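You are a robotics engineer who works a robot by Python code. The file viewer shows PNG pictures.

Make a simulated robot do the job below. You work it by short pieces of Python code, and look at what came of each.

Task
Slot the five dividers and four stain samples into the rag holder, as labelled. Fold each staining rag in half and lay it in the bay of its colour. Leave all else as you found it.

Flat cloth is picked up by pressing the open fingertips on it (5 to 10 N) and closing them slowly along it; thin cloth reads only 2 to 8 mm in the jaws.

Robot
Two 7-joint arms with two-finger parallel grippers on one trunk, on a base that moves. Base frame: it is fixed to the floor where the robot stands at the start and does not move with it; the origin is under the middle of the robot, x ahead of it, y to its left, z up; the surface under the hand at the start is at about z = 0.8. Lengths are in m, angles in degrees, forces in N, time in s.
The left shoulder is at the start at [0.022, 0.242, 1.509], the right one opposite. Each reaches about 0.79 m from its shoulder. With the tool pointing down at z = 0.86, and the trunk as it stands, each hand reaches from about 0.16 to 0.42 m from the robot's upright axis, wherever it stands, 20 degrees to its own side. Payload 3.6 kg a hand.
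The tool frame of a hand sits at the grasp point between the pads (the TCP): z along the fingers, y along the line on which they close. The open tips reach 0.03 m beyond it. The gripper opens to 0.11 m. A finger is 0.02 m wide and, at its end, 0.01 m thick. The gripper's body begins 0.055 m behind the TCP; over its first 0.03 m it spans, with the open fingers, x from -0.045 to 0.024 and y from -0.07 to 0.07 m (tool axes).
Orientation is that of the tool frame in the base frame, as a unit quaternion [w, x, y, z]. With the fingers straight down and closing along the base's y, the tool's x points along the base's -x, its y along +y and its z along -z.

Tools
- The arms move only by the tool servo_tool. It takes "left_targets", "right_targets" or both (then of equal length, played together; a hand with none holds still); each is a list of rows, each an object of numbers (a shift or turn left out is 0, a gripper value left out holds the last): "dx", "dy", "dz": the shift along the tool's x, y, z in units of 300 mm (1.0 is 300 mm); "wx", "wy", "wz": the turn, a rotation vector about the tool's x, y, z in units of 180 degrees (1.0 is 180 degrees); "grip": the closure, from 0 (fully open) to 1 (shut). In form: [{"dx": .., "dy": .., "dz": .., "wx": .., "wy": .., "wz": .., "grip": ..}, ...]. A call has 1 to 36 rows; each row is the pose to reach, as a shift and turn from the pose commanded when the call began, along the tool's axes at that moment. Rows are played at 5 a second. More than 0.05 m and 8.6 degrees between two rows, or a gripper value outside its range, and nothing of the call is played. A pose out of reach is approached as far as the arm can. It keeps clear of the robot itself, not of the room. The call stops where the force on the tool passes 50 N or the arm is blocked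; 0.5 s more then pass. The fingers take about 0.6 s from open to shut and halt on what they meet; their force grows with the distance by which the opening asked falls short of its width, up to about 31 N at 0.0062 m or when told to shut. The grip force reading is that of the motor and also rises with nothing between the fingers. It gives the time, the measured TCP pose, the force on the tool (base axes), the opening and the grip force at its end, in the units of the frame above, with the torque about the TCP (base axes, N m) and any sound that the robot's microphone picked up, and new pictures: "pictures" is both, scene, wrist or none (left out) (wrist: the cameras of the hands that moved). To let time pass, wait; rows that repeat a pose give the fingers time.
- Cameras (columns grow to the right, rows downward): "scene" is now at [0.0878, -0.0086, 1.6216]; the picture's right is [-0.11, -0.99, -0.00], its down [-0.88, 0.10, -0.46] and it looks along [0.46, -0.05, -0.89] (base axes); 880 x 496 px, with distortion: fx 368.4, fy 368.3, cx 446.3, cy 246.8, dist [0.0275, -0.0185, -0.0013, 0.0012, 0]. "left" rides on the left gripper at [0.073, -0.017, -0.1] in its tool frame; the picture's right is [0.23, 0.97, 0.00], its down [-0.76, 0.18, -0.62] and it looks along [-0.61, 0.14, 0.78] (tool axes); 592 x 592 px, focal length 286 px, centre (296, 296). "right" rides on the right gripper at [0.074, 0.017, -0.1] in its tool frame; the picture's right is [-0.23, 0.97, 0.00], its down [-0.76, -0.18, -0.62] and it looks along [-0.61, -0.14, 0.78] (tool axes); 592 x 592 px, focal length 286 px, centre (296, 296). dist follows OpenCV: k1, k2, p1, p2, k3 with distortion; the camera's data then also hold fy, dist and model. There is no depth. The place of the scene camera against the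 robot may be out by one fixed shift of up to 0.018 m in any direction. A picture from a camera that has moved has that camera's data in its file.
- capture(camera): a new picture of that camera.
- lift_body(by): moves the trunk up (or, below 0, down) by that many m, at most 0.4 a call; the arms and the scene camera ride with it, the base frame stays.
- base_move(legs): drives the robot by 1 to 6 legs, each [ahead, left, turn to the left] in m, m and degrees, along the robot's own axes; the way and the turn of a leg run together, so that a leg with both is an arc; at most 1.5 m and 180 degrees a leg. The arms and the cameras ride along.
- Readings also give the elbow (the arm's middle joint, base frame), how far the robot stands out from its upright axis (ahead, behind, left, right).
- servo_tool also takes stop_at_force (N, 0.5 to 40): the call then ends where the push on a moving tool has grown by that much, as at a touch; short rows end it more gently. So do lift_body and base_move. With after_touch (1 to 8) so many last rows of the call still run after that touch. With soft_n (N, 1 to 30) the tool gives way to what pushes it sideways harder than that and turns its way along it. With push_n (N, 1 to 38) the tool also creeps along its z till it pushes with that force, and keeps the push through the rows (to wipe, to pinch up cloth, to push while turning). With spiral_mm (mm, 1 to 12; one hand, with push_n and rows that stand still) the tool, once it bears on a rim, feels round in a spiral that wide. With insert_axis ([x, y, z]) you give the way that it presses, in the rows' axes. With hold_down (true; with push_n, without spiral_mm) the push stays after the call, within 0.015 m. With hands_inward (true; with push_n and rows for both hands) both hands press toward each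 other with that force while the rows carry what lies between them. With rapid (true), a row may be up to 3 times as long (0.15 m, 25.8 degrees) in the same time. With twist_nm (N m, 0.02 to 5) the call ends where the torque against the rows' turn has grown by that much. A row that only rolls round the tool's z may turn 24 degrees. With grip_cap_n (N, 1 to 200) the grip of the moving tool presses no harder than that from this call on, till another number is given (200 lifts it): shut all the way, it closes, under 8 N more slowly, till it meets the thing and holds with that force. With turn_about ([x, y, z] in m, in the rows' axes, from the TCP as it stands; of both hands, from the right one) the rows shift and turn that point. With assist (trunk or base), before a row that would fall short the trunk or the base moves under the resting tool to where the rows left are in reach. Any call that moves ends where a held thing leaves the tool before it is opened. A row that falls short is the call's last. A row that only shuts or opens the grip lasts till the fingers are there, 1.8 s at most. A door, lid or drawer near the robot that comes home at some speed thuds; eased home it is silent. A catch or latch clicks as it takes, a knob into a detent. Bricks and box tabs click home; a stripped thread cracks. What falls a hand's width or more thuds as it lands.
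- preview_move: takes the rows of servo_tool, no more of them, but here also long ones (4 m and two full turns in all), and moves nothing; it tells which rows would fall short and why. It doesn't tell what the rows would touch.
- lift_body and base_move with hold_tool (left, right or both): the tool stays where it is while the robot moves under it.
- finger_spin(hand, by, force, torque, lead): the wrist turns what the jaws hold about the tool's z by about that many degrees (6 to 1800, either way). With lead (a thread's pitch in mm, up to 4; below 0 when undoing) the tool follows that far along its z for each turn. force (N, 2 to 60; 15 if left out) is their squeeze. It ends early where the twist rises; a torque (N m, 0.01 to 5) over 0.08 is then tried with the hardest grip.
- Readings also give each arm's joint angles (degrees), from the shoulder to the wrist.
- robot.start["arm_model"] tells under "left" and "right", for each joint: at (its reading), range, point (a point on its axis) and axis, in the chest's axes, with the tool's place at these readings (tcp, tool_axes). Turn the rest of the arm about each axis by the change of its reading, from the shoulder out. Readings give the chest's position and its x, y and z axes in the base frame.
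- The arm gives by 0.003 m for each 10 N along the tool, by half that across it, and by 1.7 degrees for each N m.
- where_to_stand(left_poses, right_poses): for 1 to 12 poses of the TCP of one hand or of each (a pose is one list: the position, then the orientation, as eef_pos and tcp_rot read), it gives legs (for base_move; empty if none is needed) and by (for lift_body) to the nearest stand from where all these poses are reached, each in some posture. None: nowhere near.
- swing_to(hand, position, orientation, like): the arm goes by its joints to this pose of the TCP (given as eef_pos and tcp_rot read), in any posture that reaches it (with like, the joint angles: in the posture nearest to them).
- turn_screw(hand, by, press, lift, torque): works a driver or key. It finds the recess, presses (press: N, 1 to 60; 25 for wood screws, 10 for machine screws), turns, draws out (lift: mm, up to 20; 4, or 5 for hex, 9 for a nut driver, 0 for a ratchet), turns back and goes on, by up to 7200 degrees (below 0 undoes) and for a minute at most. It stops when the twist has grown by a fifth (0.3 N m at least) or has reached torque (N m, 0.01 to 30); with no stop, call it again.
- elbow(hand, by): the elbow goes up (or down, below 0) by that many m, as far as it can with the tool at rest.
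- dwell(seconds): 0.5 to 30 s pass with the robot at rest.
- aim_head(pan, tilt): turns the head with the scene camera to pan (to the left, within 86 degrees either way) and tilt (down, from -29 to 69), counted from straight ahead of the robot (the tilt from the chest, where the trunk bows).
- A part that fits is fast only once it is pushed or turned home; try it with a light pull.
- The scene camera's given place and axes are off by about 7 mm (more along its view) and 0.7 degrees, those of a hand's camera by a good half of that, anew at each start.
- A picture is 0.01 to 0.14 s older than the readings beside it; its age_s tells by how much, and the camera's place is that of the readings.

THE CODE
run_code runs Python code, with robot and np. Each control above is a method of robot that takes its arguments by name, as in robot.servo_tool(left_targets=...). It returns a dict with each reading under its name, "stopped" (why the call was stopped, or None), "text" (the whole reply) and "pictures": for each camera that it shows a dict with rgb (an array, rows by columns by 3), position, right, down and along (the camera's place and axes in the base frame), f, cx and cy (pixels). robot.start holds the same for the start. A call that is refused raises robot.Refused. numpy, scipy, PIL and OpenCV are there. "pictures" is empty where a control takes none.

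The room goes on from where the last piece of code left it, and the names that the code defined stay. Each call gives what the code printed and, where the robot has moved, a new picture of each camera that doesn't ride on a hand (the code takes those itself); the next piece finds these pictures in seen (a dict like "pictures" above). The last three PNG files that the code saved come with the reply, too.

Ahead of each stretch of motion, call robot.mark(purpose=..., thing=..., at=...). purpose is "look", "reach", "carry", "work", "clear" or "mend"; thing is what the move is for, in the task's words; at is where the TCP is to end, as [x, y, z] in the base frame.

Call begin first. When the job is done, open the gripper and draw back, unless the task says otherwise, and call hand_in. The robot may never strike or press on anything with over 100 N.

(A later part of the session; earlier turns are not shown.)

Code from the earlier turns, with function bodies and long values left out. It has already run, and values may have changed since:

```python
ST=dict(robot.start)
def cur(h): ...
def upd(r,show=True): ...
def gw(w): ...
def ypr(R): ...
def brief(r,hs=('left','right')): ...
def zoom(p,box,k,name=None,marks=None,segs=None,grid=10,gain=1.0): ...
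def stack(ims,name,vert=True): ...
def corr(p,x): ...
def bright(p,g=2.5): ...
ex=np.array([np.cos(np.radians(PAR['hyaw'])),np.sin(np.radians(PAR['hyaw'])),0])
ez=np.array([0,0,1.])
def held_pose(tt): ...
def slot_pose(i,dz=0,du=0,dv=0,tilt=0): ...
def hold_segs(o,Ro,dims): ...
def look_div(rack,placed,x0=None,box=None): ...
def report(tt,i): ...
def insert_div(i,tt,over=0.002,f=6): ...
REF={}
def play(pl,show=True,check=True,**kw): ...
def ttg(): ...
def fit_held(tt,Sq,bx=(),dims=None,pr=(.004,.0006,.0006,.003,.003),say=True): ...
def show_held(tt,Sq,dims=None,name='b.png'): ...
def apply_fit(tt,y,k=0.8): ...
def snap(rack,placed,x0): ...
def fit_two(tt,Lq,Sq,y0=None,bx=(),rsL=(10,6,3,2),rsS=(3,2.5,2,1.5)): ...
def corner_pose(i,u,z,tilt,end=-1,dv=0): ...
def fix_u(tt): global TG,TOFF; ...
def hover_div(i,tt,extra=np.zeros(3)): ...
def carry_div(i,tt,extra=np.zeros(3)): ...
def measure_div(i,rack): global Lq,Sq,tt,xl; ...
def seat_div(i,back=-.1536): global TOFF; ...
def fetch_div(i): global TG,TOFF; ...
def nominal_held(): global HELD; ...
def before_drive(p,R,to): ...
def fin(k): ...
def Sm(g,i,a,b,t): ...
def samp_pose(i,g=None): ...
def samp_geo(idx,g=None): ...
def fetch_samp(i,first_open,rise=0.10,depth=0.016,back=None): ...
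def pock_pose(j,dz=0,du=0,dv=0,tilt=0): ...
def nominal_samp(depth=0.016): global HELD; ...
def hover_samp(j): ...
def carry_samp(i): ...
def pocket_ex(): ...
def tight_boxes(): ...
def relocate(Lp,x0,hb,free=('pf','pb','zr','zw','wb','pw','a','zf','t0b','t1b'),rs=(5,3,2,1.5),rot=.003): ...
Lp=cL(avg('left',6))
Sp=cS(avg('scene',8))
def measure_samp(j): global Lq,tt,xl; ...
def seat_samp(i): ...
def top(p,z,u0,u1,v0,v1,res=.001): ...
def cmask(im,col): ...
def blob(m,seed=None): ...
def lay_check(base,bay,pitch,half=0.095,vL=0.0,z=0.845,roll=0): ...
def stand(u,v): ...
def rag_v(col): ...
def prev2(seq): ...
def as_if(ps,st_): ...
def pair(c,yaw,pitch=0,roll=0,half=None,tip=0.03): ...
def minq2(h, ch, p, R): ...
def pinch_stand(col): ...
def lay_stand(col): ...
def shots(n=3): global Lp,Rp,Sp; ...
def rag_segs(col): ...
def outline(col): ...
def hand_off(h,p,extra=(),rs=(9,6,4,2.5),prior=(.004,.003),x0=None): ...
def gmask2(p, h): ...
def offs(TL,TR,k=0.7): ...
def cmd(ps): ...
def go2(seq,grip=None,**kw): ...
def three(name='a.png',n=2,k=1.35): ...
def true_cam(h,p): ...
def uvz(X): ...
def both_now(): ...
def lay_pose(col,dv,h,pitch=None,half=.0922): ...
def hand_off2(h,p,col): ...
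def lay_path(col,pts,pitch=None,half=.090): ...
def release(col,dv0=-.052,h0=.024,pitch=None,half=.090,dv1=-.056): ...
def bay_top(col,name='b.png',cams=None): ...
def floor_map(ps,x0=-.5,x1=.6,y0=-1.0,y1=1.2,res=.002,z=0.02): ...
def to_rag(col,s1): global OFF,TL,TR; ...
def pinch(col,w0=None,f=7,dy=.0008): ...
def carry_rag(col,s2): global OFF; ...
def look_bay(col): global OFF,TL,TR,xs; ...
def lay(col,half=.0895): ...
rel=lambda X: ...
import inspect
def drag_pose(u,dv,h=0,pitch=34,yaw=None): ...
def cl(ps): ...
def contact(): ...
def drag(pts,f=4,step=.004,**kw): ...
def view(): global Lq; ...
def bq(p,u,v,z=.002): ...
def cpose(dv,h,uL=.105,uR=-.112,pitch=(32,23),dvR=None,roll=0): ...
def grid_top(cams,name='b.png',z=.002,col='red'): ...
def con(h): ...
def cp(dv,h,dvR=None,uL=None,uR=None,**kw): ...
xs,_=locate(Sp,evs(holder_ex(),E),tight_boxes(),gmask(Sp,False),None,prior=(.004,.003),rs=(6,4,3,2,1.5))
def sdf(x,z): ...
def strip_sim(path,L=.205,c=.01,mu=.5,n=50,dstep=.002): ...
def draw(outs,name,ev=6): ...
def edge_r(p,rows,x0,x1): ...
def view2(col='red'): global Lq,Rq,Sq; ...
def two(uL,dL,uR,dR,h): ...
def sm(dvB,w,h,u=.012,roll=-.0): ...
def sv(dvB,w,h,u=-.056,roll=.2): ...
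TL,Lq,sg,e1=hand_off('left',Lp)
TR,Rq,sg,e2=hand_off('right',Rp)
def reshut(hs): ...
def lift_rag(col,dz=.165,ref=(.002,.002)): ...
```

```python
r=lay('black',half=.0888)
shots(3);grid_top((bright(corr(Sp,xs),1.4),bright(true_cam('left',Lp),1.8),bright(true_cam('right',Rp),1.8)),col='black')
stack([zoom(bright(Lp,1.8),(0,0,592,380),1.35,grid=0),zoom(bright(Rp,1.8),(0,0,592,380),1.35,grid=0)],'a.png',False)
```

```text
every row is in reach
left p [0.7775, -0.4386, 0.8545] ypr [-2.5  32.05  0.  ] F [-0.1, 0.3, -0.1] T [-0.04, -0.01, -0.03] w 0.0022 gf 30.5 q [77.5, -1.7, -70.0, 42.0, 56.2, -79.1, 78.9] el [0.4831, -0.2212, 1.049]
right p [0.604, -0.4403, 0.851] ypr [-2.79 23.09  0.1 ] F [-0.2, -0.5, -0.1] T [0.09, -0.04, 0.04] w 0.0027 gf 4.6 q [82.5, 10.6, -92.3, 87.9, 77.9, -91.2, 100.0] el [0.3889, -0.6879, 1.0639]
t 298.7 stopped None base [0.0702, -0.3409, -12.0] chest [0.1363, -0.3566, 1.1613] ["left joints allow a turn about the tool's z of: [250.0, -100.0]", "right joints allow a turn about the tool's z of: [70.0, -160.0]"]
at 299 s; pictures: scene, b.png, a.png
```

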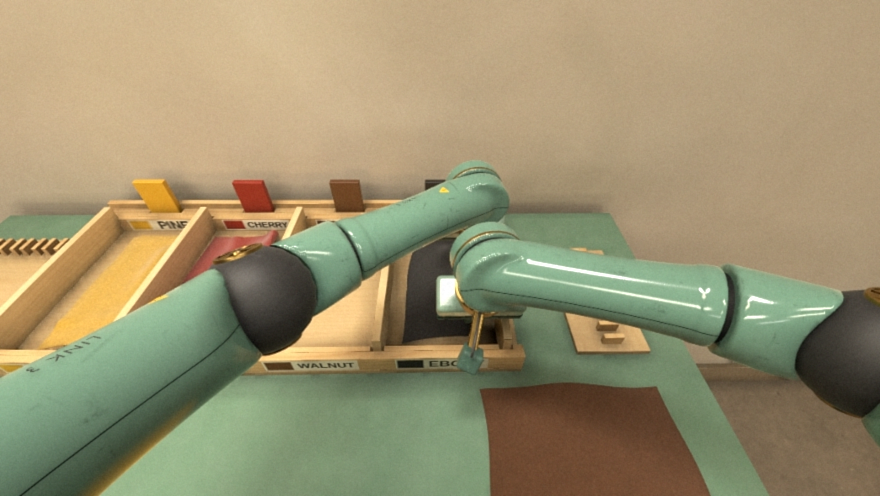

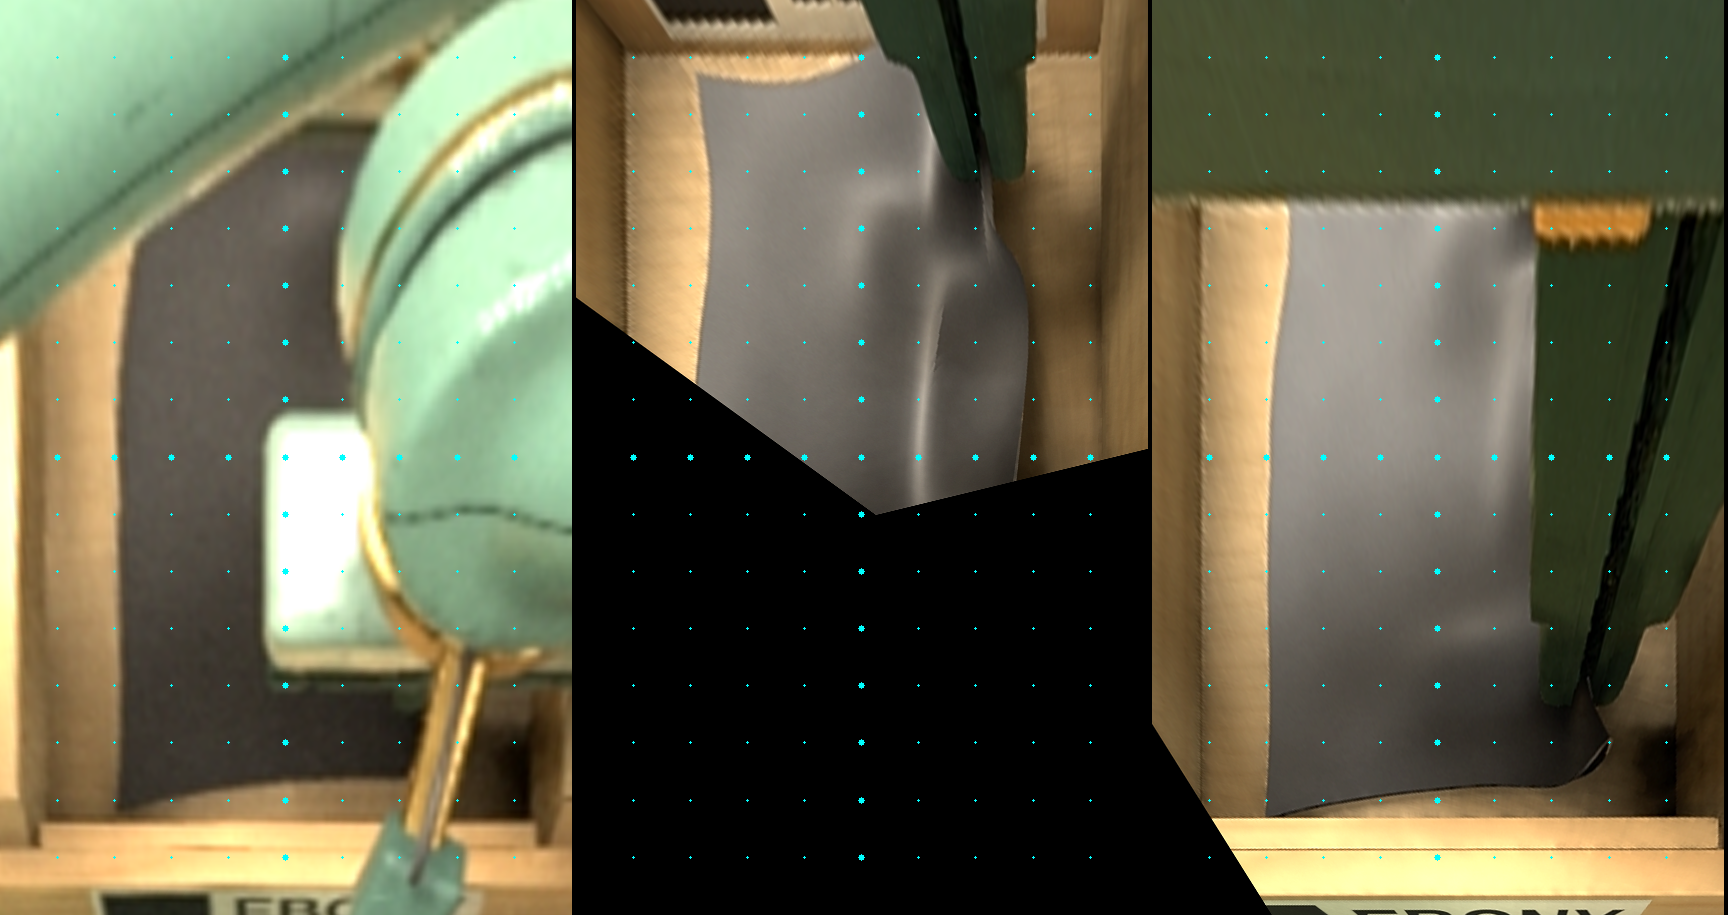

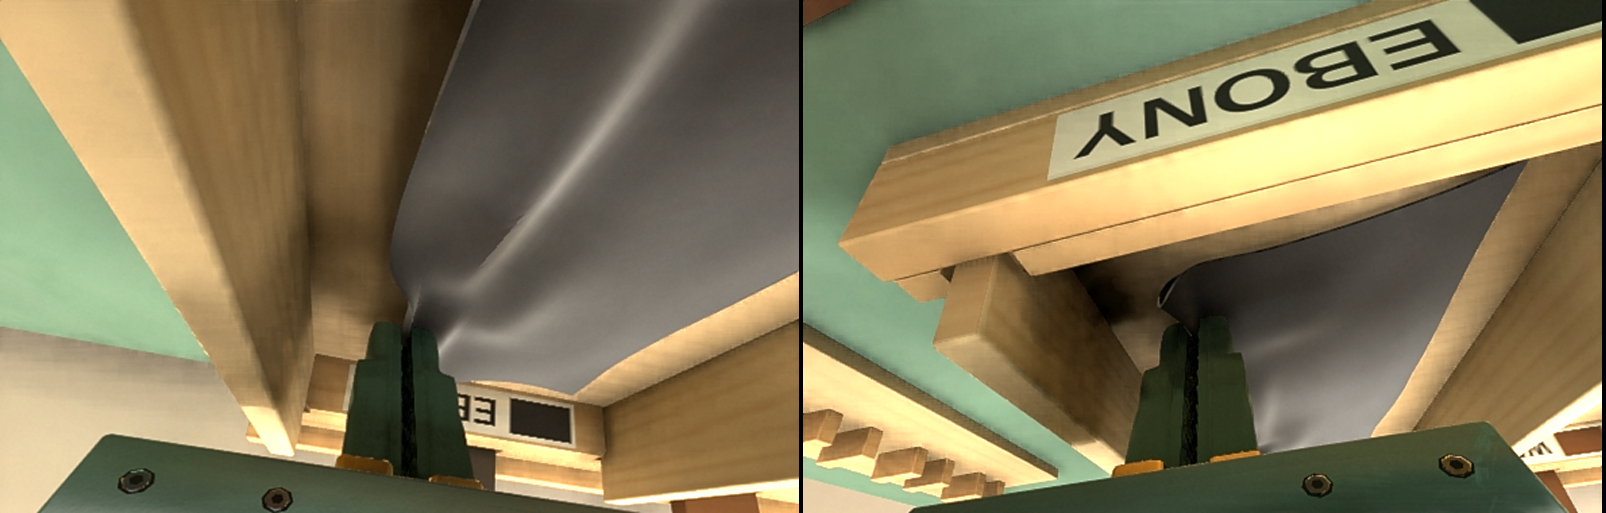

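```python
r=release('black',dv0=-.047,half=.0888,dv1=-.053)
shots(5);grid_top((bright(corr(Sp,xs),1.4),bright(true_cam('left',Lp),1.8),bright(true_cam('right',Rp),1.8)),col='black')
stack([zoom(bright(Lp,1.8),(150,0,550,300),2,grid=0),zoom(bright(Rp,1.8),(150,20,550,320),2,grid=0)],'a.png',False)
```

```text
left p [0.7789, -0.4299, 0.9907] ypr [-2.57 31.94 -0.22] F [0.1, 0.5, -0.1] T [-0.06, 0.0, -0.04] w 0.0202 gf 0.0 q [87.1, 3.0, -63.5, 54.7, 69.4, -100.9, 85.0] el [0.505, -0.1989, 1.102]
right p [0.6043, -0.4308, 0.987] ypr [-2.76 23.09  0.21] F [0.2, -0.9, -0.6] T [0.12, -0.02, 0.04] w 0.0198 gf 0.0 q [97.5, 10.1, -86.4, 92.4, 98.5, -104.2, 105.7] el [0.4039, -0.6879, 1.1471]
t 300.9 stopped None base [0.0702, -0.3409, -12.0] chest [0.1363, -0.3565, 1.1611] ["left joints allow a turn about the tool's z of: [260.0, -90.0]", "right joints allow a turn about the tool's z of: [70.0, -160.0]"]
at 301 s; pictures: scene, b.png, a.png
```

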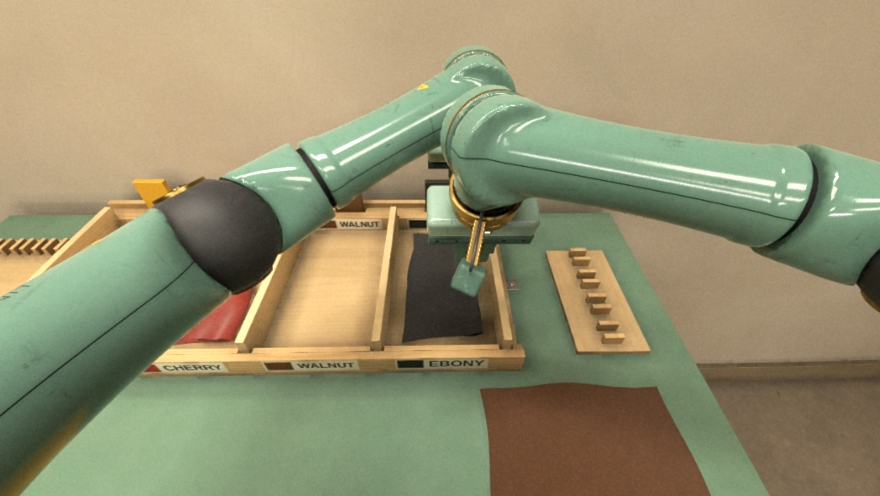

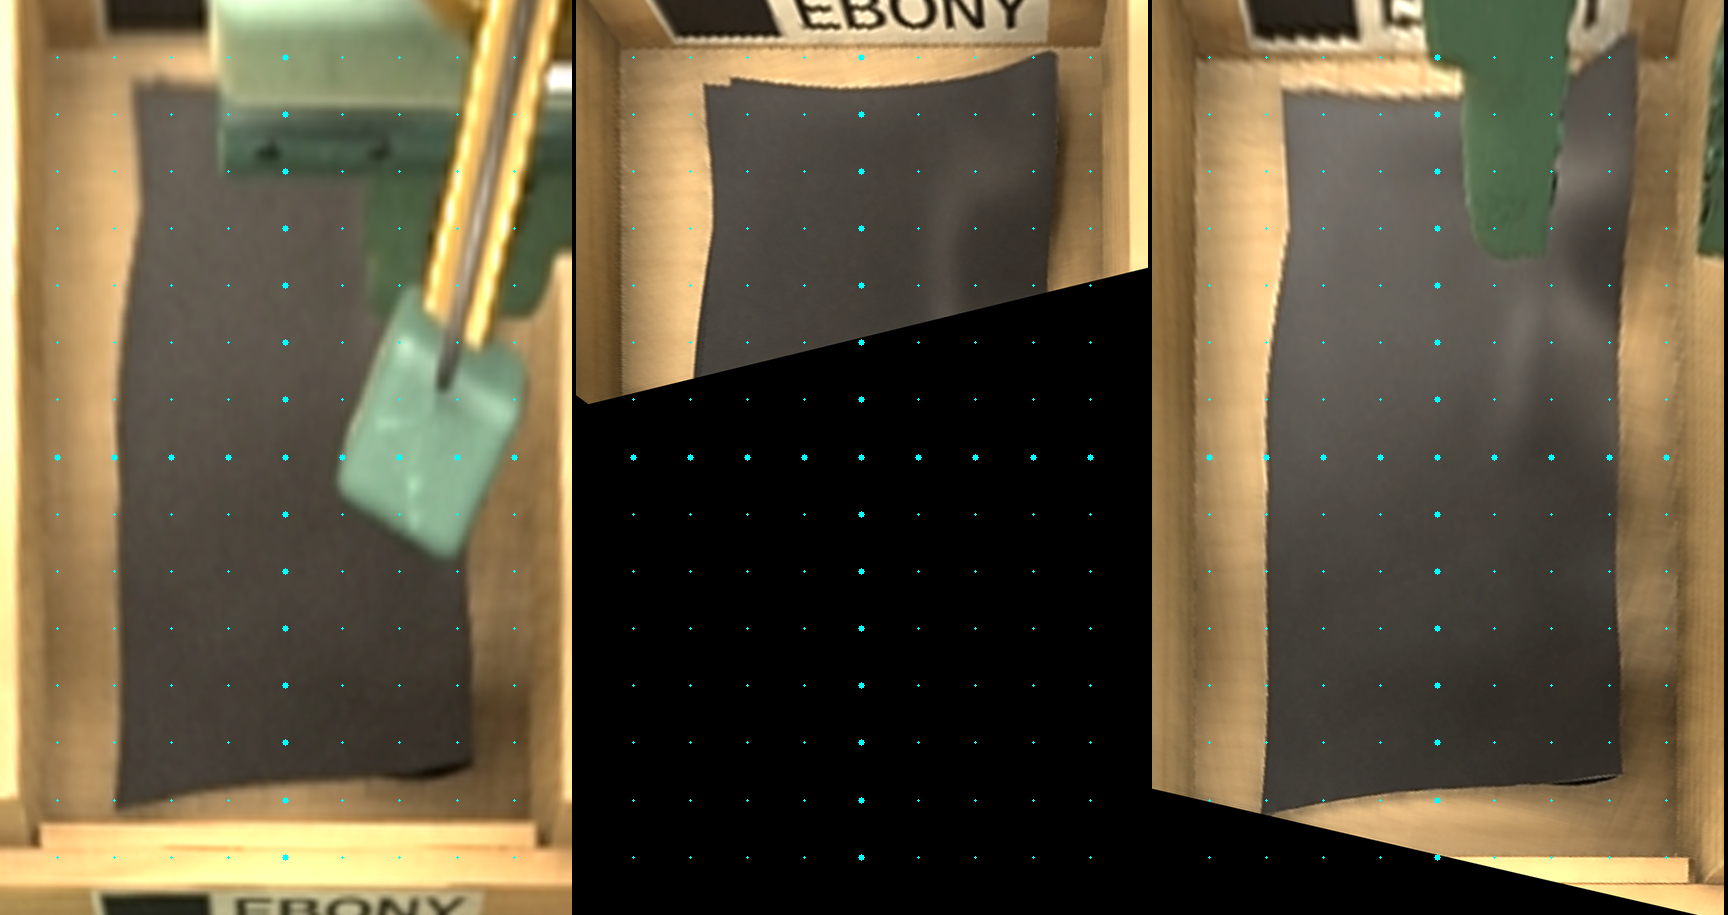

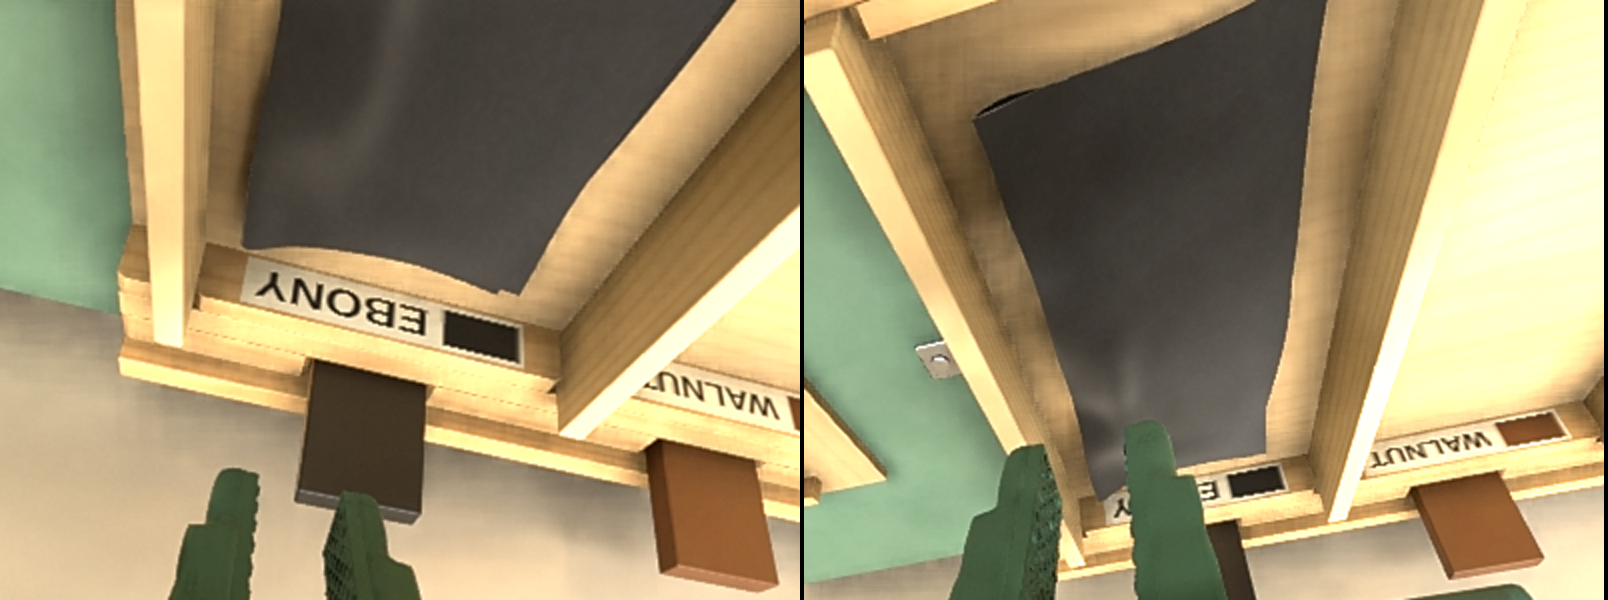

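```python
print(pinch_stand('brown'),lay_stand('brown'))
to_rag('brown',pinch_stand('brown'))
print(ypr(TL[1]),ypr(TR[1]))
```

```text
(-0.09202442821871168, -0.514413381957632, -12) (0.07976481951866407, -0.16166209277414506, -12)
every row is in reach
left p [0.6321, -0.3888, 0.9696] ypr [-2.86  0.11  0.  ] F [0.0, 0.1, 0.2] T [-0.01, -0.02, 0.0] w 0.0512 gf 0.0 q [85.2, 15.0, -66.7, 78.8, 121.1, -133.8, 117.1] el [0.5112, -0.1338, 1.0909]
right p [0.4466, -0.3781, 0.97] ypr [-2.86 -0.23 -0.12] F [0.0, -0.6, -0.4] T [0.08, -0.01, 0.0] w 0.0488 gf 0.1 q [103.1, 5.6, -92.6, 106.3, 125.9, -105.4, 124.7] el [0.4098, -0.664, 1.1752]
t 303.0 stopped None base [0.0702, -0.3409, -12.0] chest [0.1363, -0.3566, 1.1614] ["left joints allow a turn about the tool's z of: [300.0, -100.0]", "right joints allow a turn about the tool's z of: [100.0, -330.0]"]
left p [0.4704, -0.5577, 0.9699] ypr [-2.75  0.11  0.  ] F [0.0, 0.2, 0.1] T [-0.02, 0.0, 0.0] w 0.0512 gf 0.0 q [85.2, 15.0, -66.7, 78.8, 121.1, -133.8, 117.1] el [0.35, -0.3029, 1.0923]
right p [0.2847, -0.5475, 0.9703] ypr [-2.75 -0.23 -0.12] F [-0.1, -0.5, -0.3] T [0.06, -0.01, 0.0] w 0.0488 gf 0.0 q [103.1, 5.6, -92.6, 106.3, 126.0, -105.4, 124.6] el [0.2479, -0.8339, 1.1751]
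t 305.2 stopped None base [-0.0805, -0.5111, -11.8] chest [-0.026, -0.5264, 1.1614] []
n 236 mad 0.14 shift(base) [-3.6 -3.9 -0.1] rot(base) [ 0.28  0.06 -0.65]
left tool off [-3.5 -4.3 -0.1]
n 145 mad 0.19 shift(base) [-4.1 -1.3  3.4] rot(base) [ 0.13 -0.22  0.43]
right tool off [-3.6 -0.5  3.7]
[-3.4   0.04  0.28] [-2.32 -0.01  0.02]
at 305 s; pictures: scene, a.png
```

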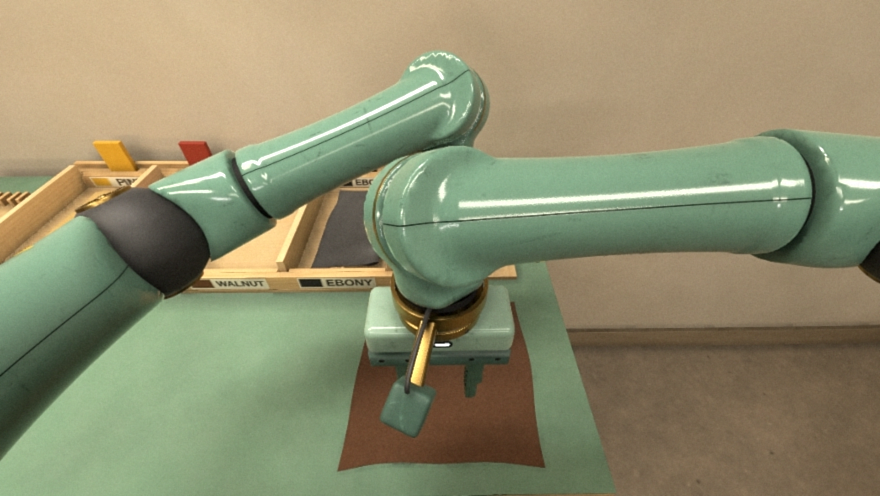

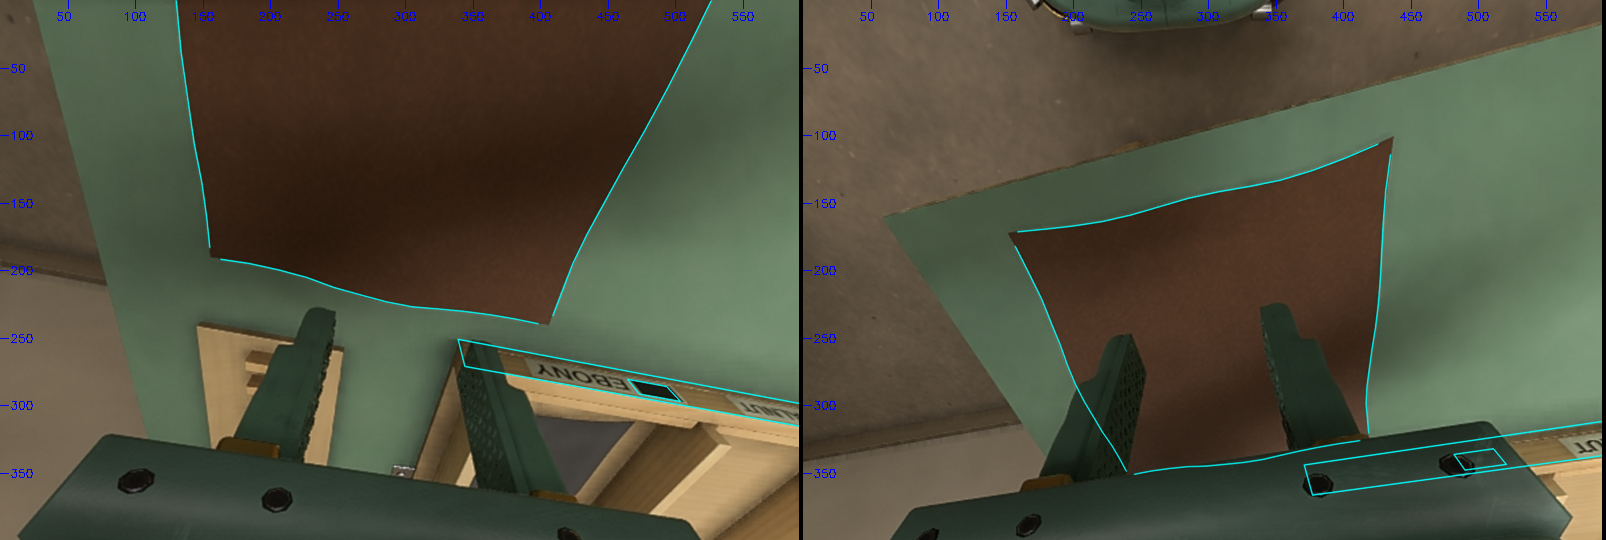

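```python
r=pinch('brown',f=6)
stack([zoom(bright(Lp,2.2),(180,140,420,310),3.3,grid=0),zoom(bright(Rp,2.2),(180,140,420,310),3.3,grid=0)],'c.png',False)
```

```text
left p [0.4761, -0.5551, 0.8363] ypr [-2.41 -0.11 -0.23] F [-0.2, 0.3, 0.2] T [-0.04, -0.02, -0.01] w 0.0512 gf 0.0 q [68.8, 12.0, -63.1, 71.3, 95.4, -118.9, 99.8] el [0.319, -0.3121, 1.0101]
right p [0.29, -0.5495, 0.8321] ypr [-3.21 -0.33 -0.35] F [0.0, -0.7, -0.2] T [0.09, 0.0, 0.0] w 0.0488 gf 0.2 q [85.2, 5.0, -100.4, 99.5, 103.7, -98.1, 118.1] el [0.238, -0.8279, 1.075]
t 306.9 stopped None base [-0.0802, -0.5108, -11.8] chest [-0.0253, -0.526, 1.162] ["left joints allow a turn about the tool's z of: [270.0, -70.0]", "right joints allow a turn about the tool's z of: [60.0, -300.0]"]
left p [0.4754, -0.5569, 0.8338] ypr [-2.64  0.24 -0.34] F [-0.3, -0.9, 5.5] T [-0.06, 0.0, 0.01] w 0.0022 gf 31.1 q [68.5, 11.9, -63.2, 71.2, 94.5, -118.1, 99.1] el [0.3179, -0.3118, 1.0088]
right p [0.2902, -0.5496, 0.8302] ypr [-3.09 -0.22 -0.24] F [-1.1, -0.9, 5.6] T [0.08, 0.0, -0.01] w 0.0022 gf 31.1 q [84.9, 5.1, -100.5, 99.3, 103.2, -97.7, 117.7] el [0.2381, -0.8282, 1.0729]
t 310.8 stopped None base [-0.0802, -0.5108, -11.8] chest [-0.0263, -0.526, 1.1622] ["left joints allow a turn about the tool's z of: [270.0, -70.0]", "right joints allow a turn about the tool's z of: [60.0, -290.0]"]
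at 311 s; pictures: scene, a.png, b.png, c.png
```

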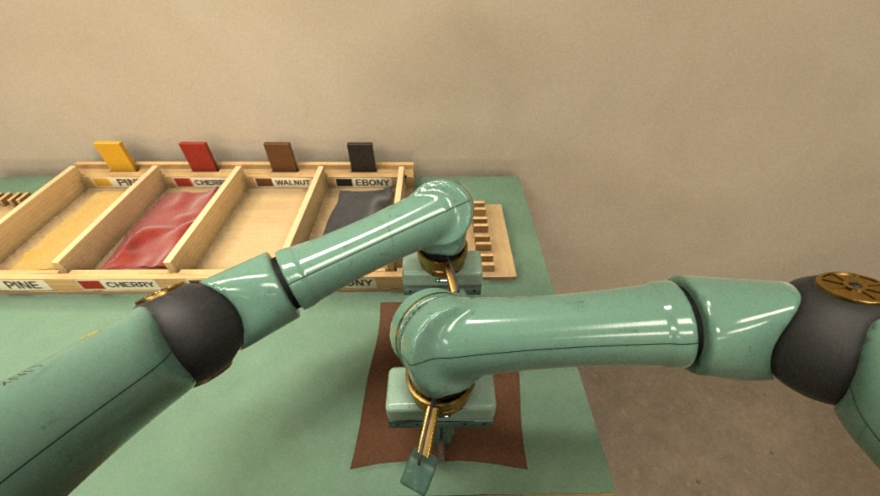

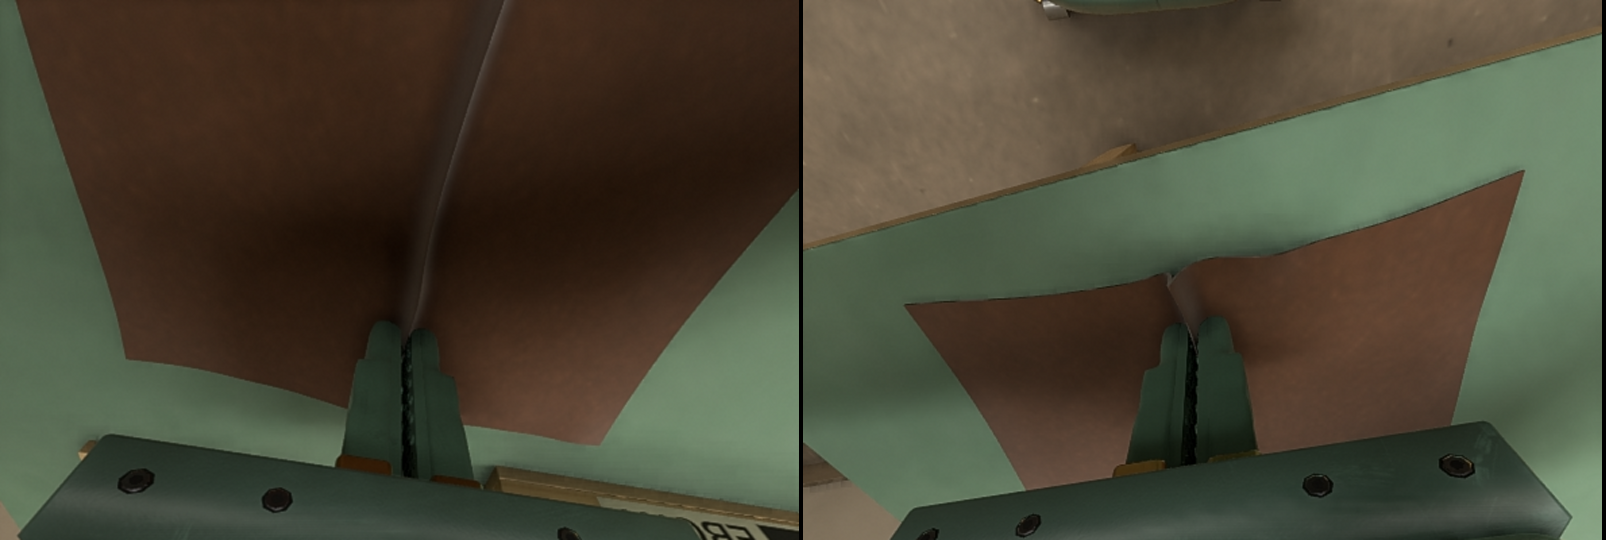

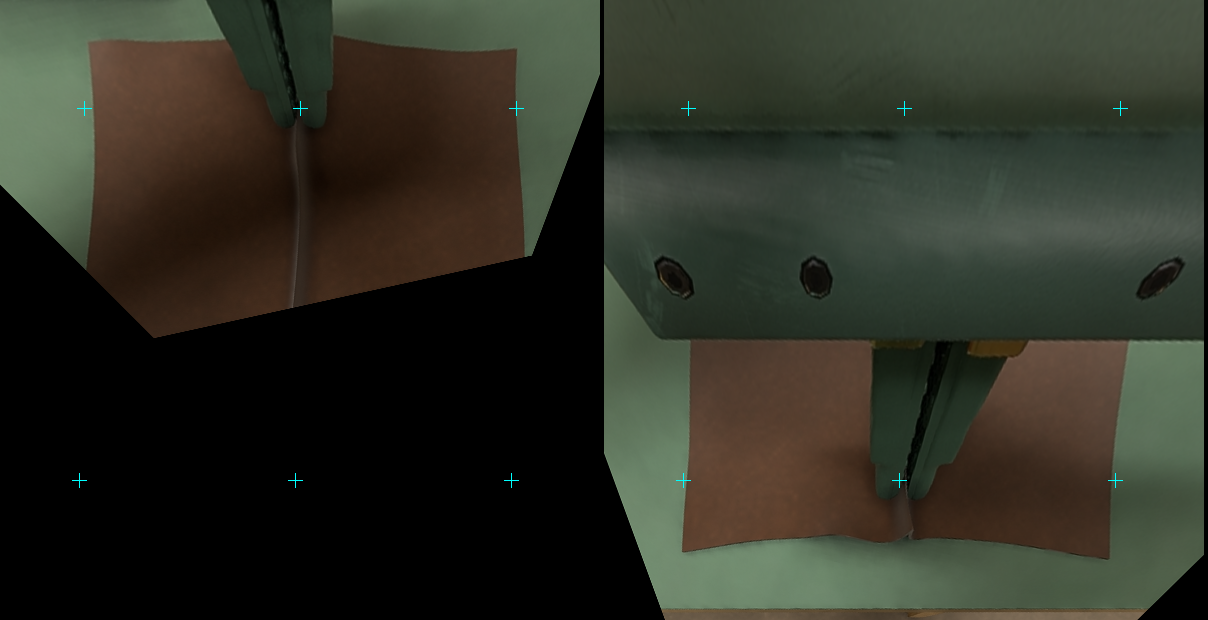

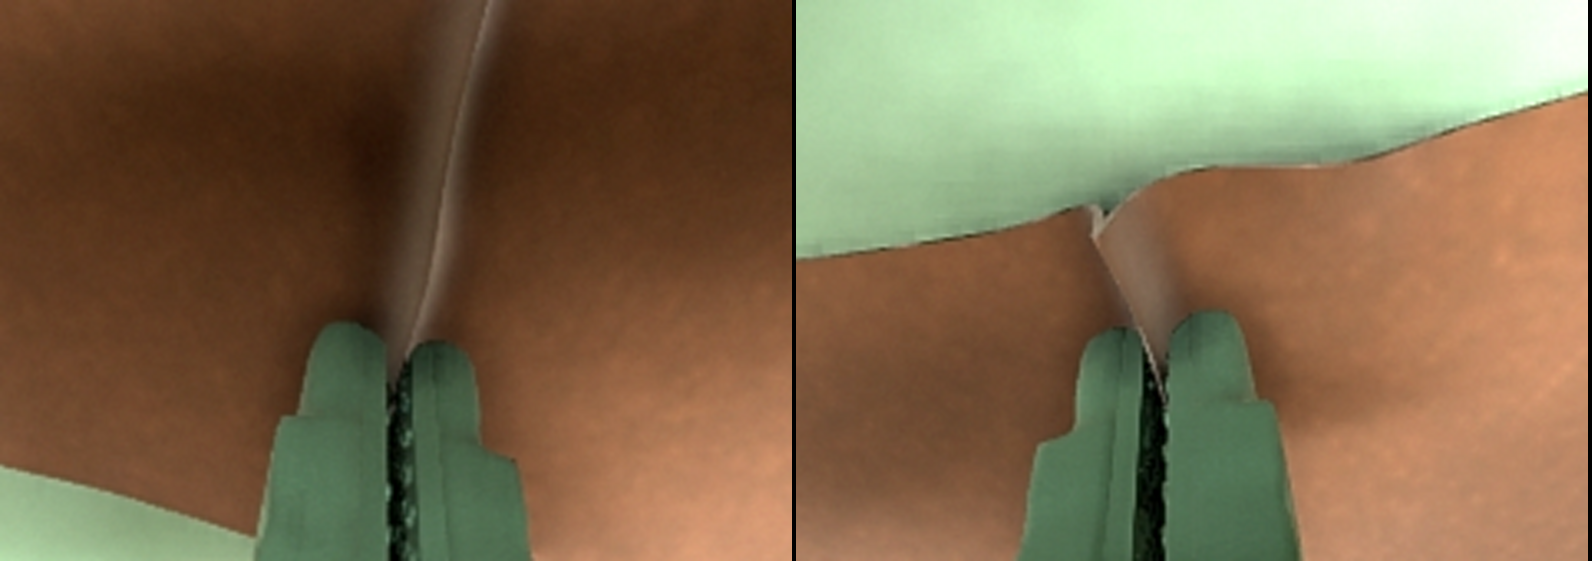

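```python
exec(inspect.getsource(carry_rag).replace('half=.090','half=.0888'))
r=lift_rag('brown',ref=(.002,.002))
shots(1);stack([zoom(bright(Lp,1.5),(50,0,550,360),1.6,grid=0),zoom(bright(Rp,1.5),(50,0,550,360),1.6,grid=0)],'c.png',False)
assert ST['left_width']>.0012 and ST['right_width']>.0012
LEFTRAGS=[]
carry_rag('brown',lay_stand('brown'))
look_bay('brown')
```

```text
left p [0.4749, -0.557, 0.9977] ypr [-2.64  0.01 -0.46] F [-1.0, 0.3, 0.2] T [-0.02, 0.04, -0.01] w 0.0022 gf 30.5 q [88.8, 14.9, -66.8, 77.4, 125.5, -135.7, 118.3] el [0.3532, -0.304, 1.111]
right p [0.29, -0.5505, 0.994] ypr [-3.21 -0.11 -0.12] F [0.9, -0.7, -0.6] T [0.08, -0.06, 0.0] w 0.0022 gf 31.2 q [106.9, 6.3, -91.9, 105.7, 129.8, -105.4, 123.6] el [0.2461, -0.836, 1.1959]
t 313.7 stopped None base [-0.0802, -0.5108, -11.8] chest [-0.0252, -0.5258, 1.1618] ["left joints allow a turn about the tool's z of: [300.0, -100.0]", "right joints allow a turn about the tool's z of: [100.0, -330.0]"]
every row is in reach
left p [0.635, -0.4362, 1.0264] ypr [-2.33 32.15  0.19] F [-2.6, 0.2, 0.5] T [-0.01, 0.11, 0.0] w 0.0022 gf 30.9 q [82.3, 26.3, -53.0, 75.8, 77.5, -110.0, 79.7] el [0.3441, -0.2381, 1.087]
right p [0.4605, -0.4386, 1.0217] ypr [-2.85 22.74 -0.24] F [2.7, -0.7, -0.8] T [0.1, -0.01, 0.04] w 0.0022 gf 30.6 q [105.0, -21.5, -88.6, 56.8, 104.5, -101.9, 101.5] el [0.245, -0.686, 1.184]
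t 316.6 stopped None base [-0.0802, -0.5108, -11.8] chest [-0.0251, -0.5259, 1.1613] ["left joints allow a turn about the tool's z of: [250.0, 0.0]", "right joints allow a turn about the tool's z of: [0.0, -90.0]"]
left p [0.7972, -0.0784, 1.0259] ypr [-2.28 32.16 -0.06] F [-1.8, 0.4, 0.3] T [-0.03, 0.12, -0.02] w 0.0022 gf 31.2 q [87.9, 29.4, -63.7, 76.0, 82.0, -103.6, 81.2] el [0.5081, 0.1331, 1.1121]
right p [0.6229, -0.08, 1.0215] ypr [-2.83 22.74 -0.13] F [2.1, -0.5, -0.8] T [0.08, -0.02, 0.03] w 0.0022 gf 31.0 q [104.9, -21.4, -88.6, 56.9, 104.3, -101.6, 101.5] el [0.407, -0.329, 1.184]
t 320.2 stopped None base [0.0784, -0.156, -12.0] chest [0.1373, -0.1677, 1.1615] []
n 170 mad 0.16 shift(base) [-1.9 -3.4 -3.7] rot(base) [ 0.29 -0.11 -0.44]
left tool off [-1.8 -4.1 -3.4]
n 286 mad 0.15 shift(base) [-2.8  3.6  0.9] rot(base) [ 0.04 -0.02  0.27]
right tool off [-2.7  4.1  0.9]
[ 87.9    132.8065 204.2   ]
[-90.7    131.1065 202.4   ]
n 187 mad 0.19 shift(base) [ 1.6 -0.8 -0.7] rot(base) [0.04 0.05 0.02]
at 321 s; pictures: scene, c.png, a.png
```

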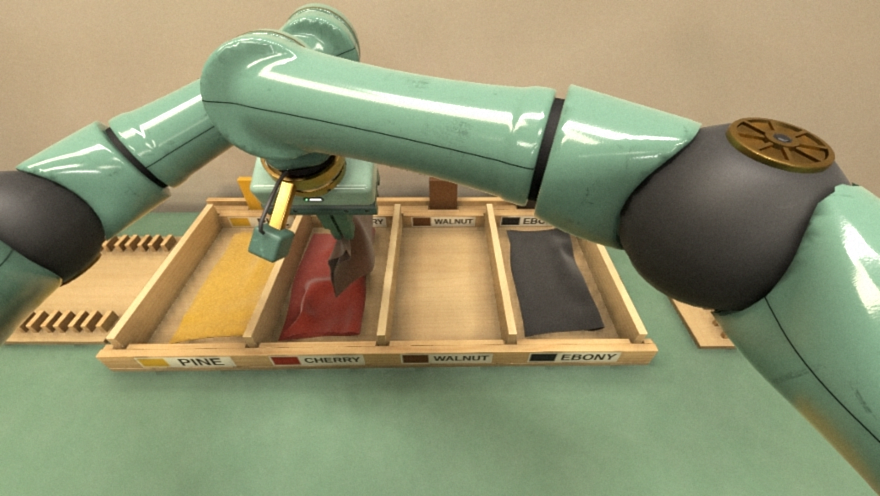

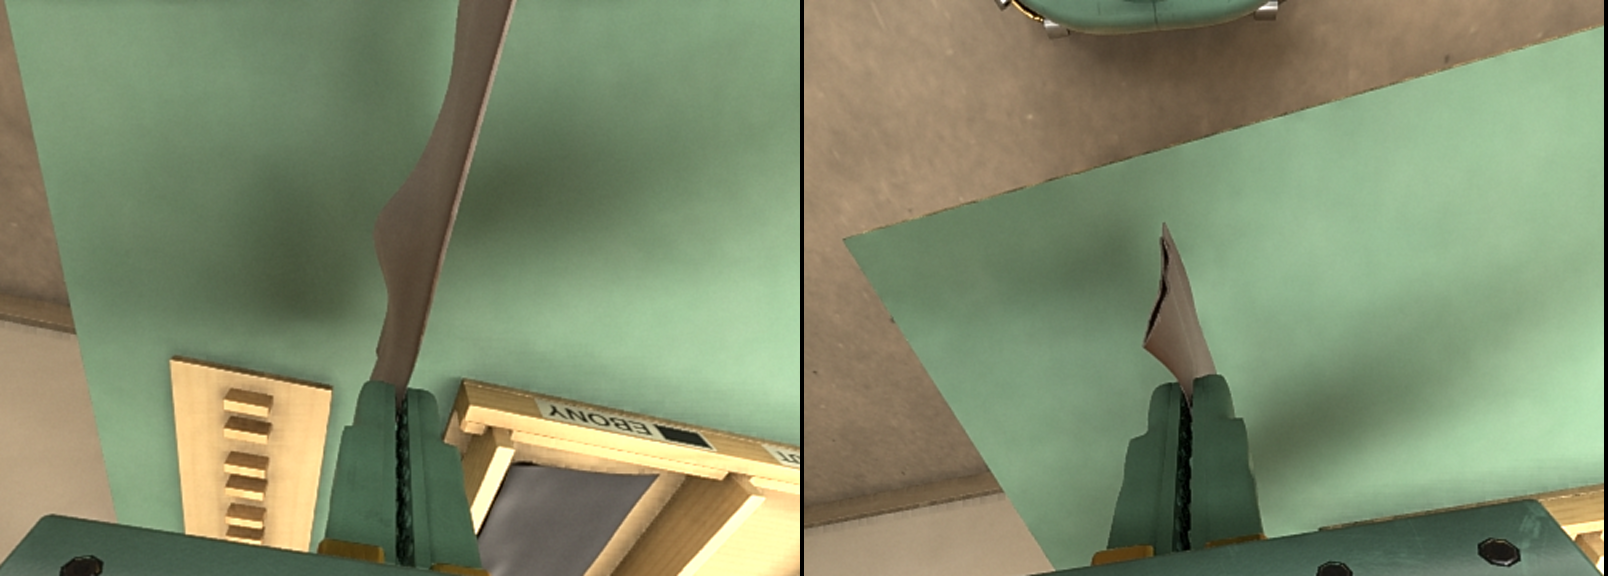

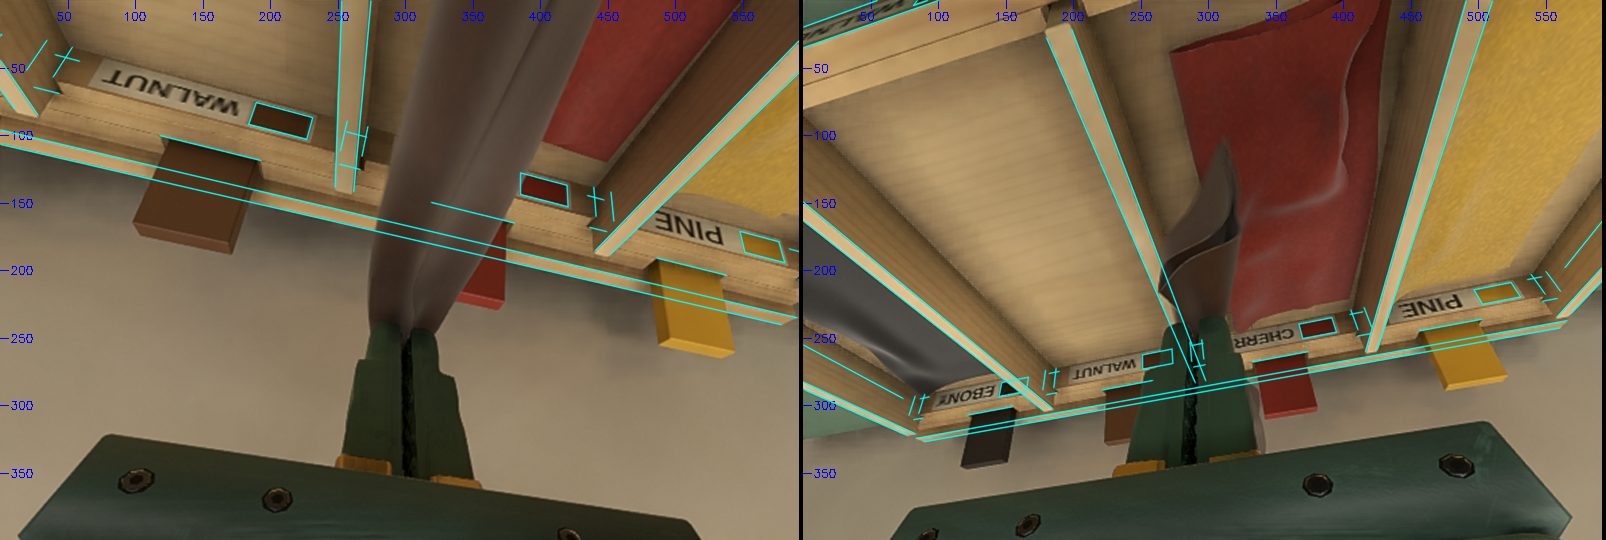

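```python
r=lay('brown',half=.0878)
shots(3);grid_top((bright(corr(Sp,xs),1.2),bright(true_cam('left',Lp),1.6),bright(true_cam('right',Rp),1.6)),col='brown')
stack([zoom(bright(Lp,1.6),(0,0,592,380),1.35,grid=0),zoom(bright(Rp,1.6),(0,0,592,380),1.35,grid=0)],'a.png',False)
```

```text
every row is in reach
left p [0.7859, -0.2573, 0.8557] ypr [-2.79 32.05 -0.15] F [-0.3, 0.3, 0.2] T [-0.02, 0.01, -0.01] w 0.0022 gf 31.1 q [79.6, -5.0, -71.9, 34.6, 57.6, -74.7, 75.4] el [0.4811, -0.0511, 1.06]
right p [0.6147, -0.2579, 0.8525] ypr [-2.72 23.1  -0.15] F [0.1, -0.6, 0.0] T [0.09, -0.02, 0.04] w 0.0022 gf 31.2 q [88.5, 10.0, -99.2, 85.9, 81.0, -84.3, 99.0] el [0.3979, -0.498, 1.092]
t 326.6 stopped None base [0.0782, -0.1564, -12.0] chest [0.1371, -0.1686, 1.1613] ["left joints allow a turn about the tool's z of: [250.0, -100.0]", "right joints allow a turn about the tool's z of: [70.0, -160.0]"]
at 327 s; pictures: scene, b.png, a.png
```

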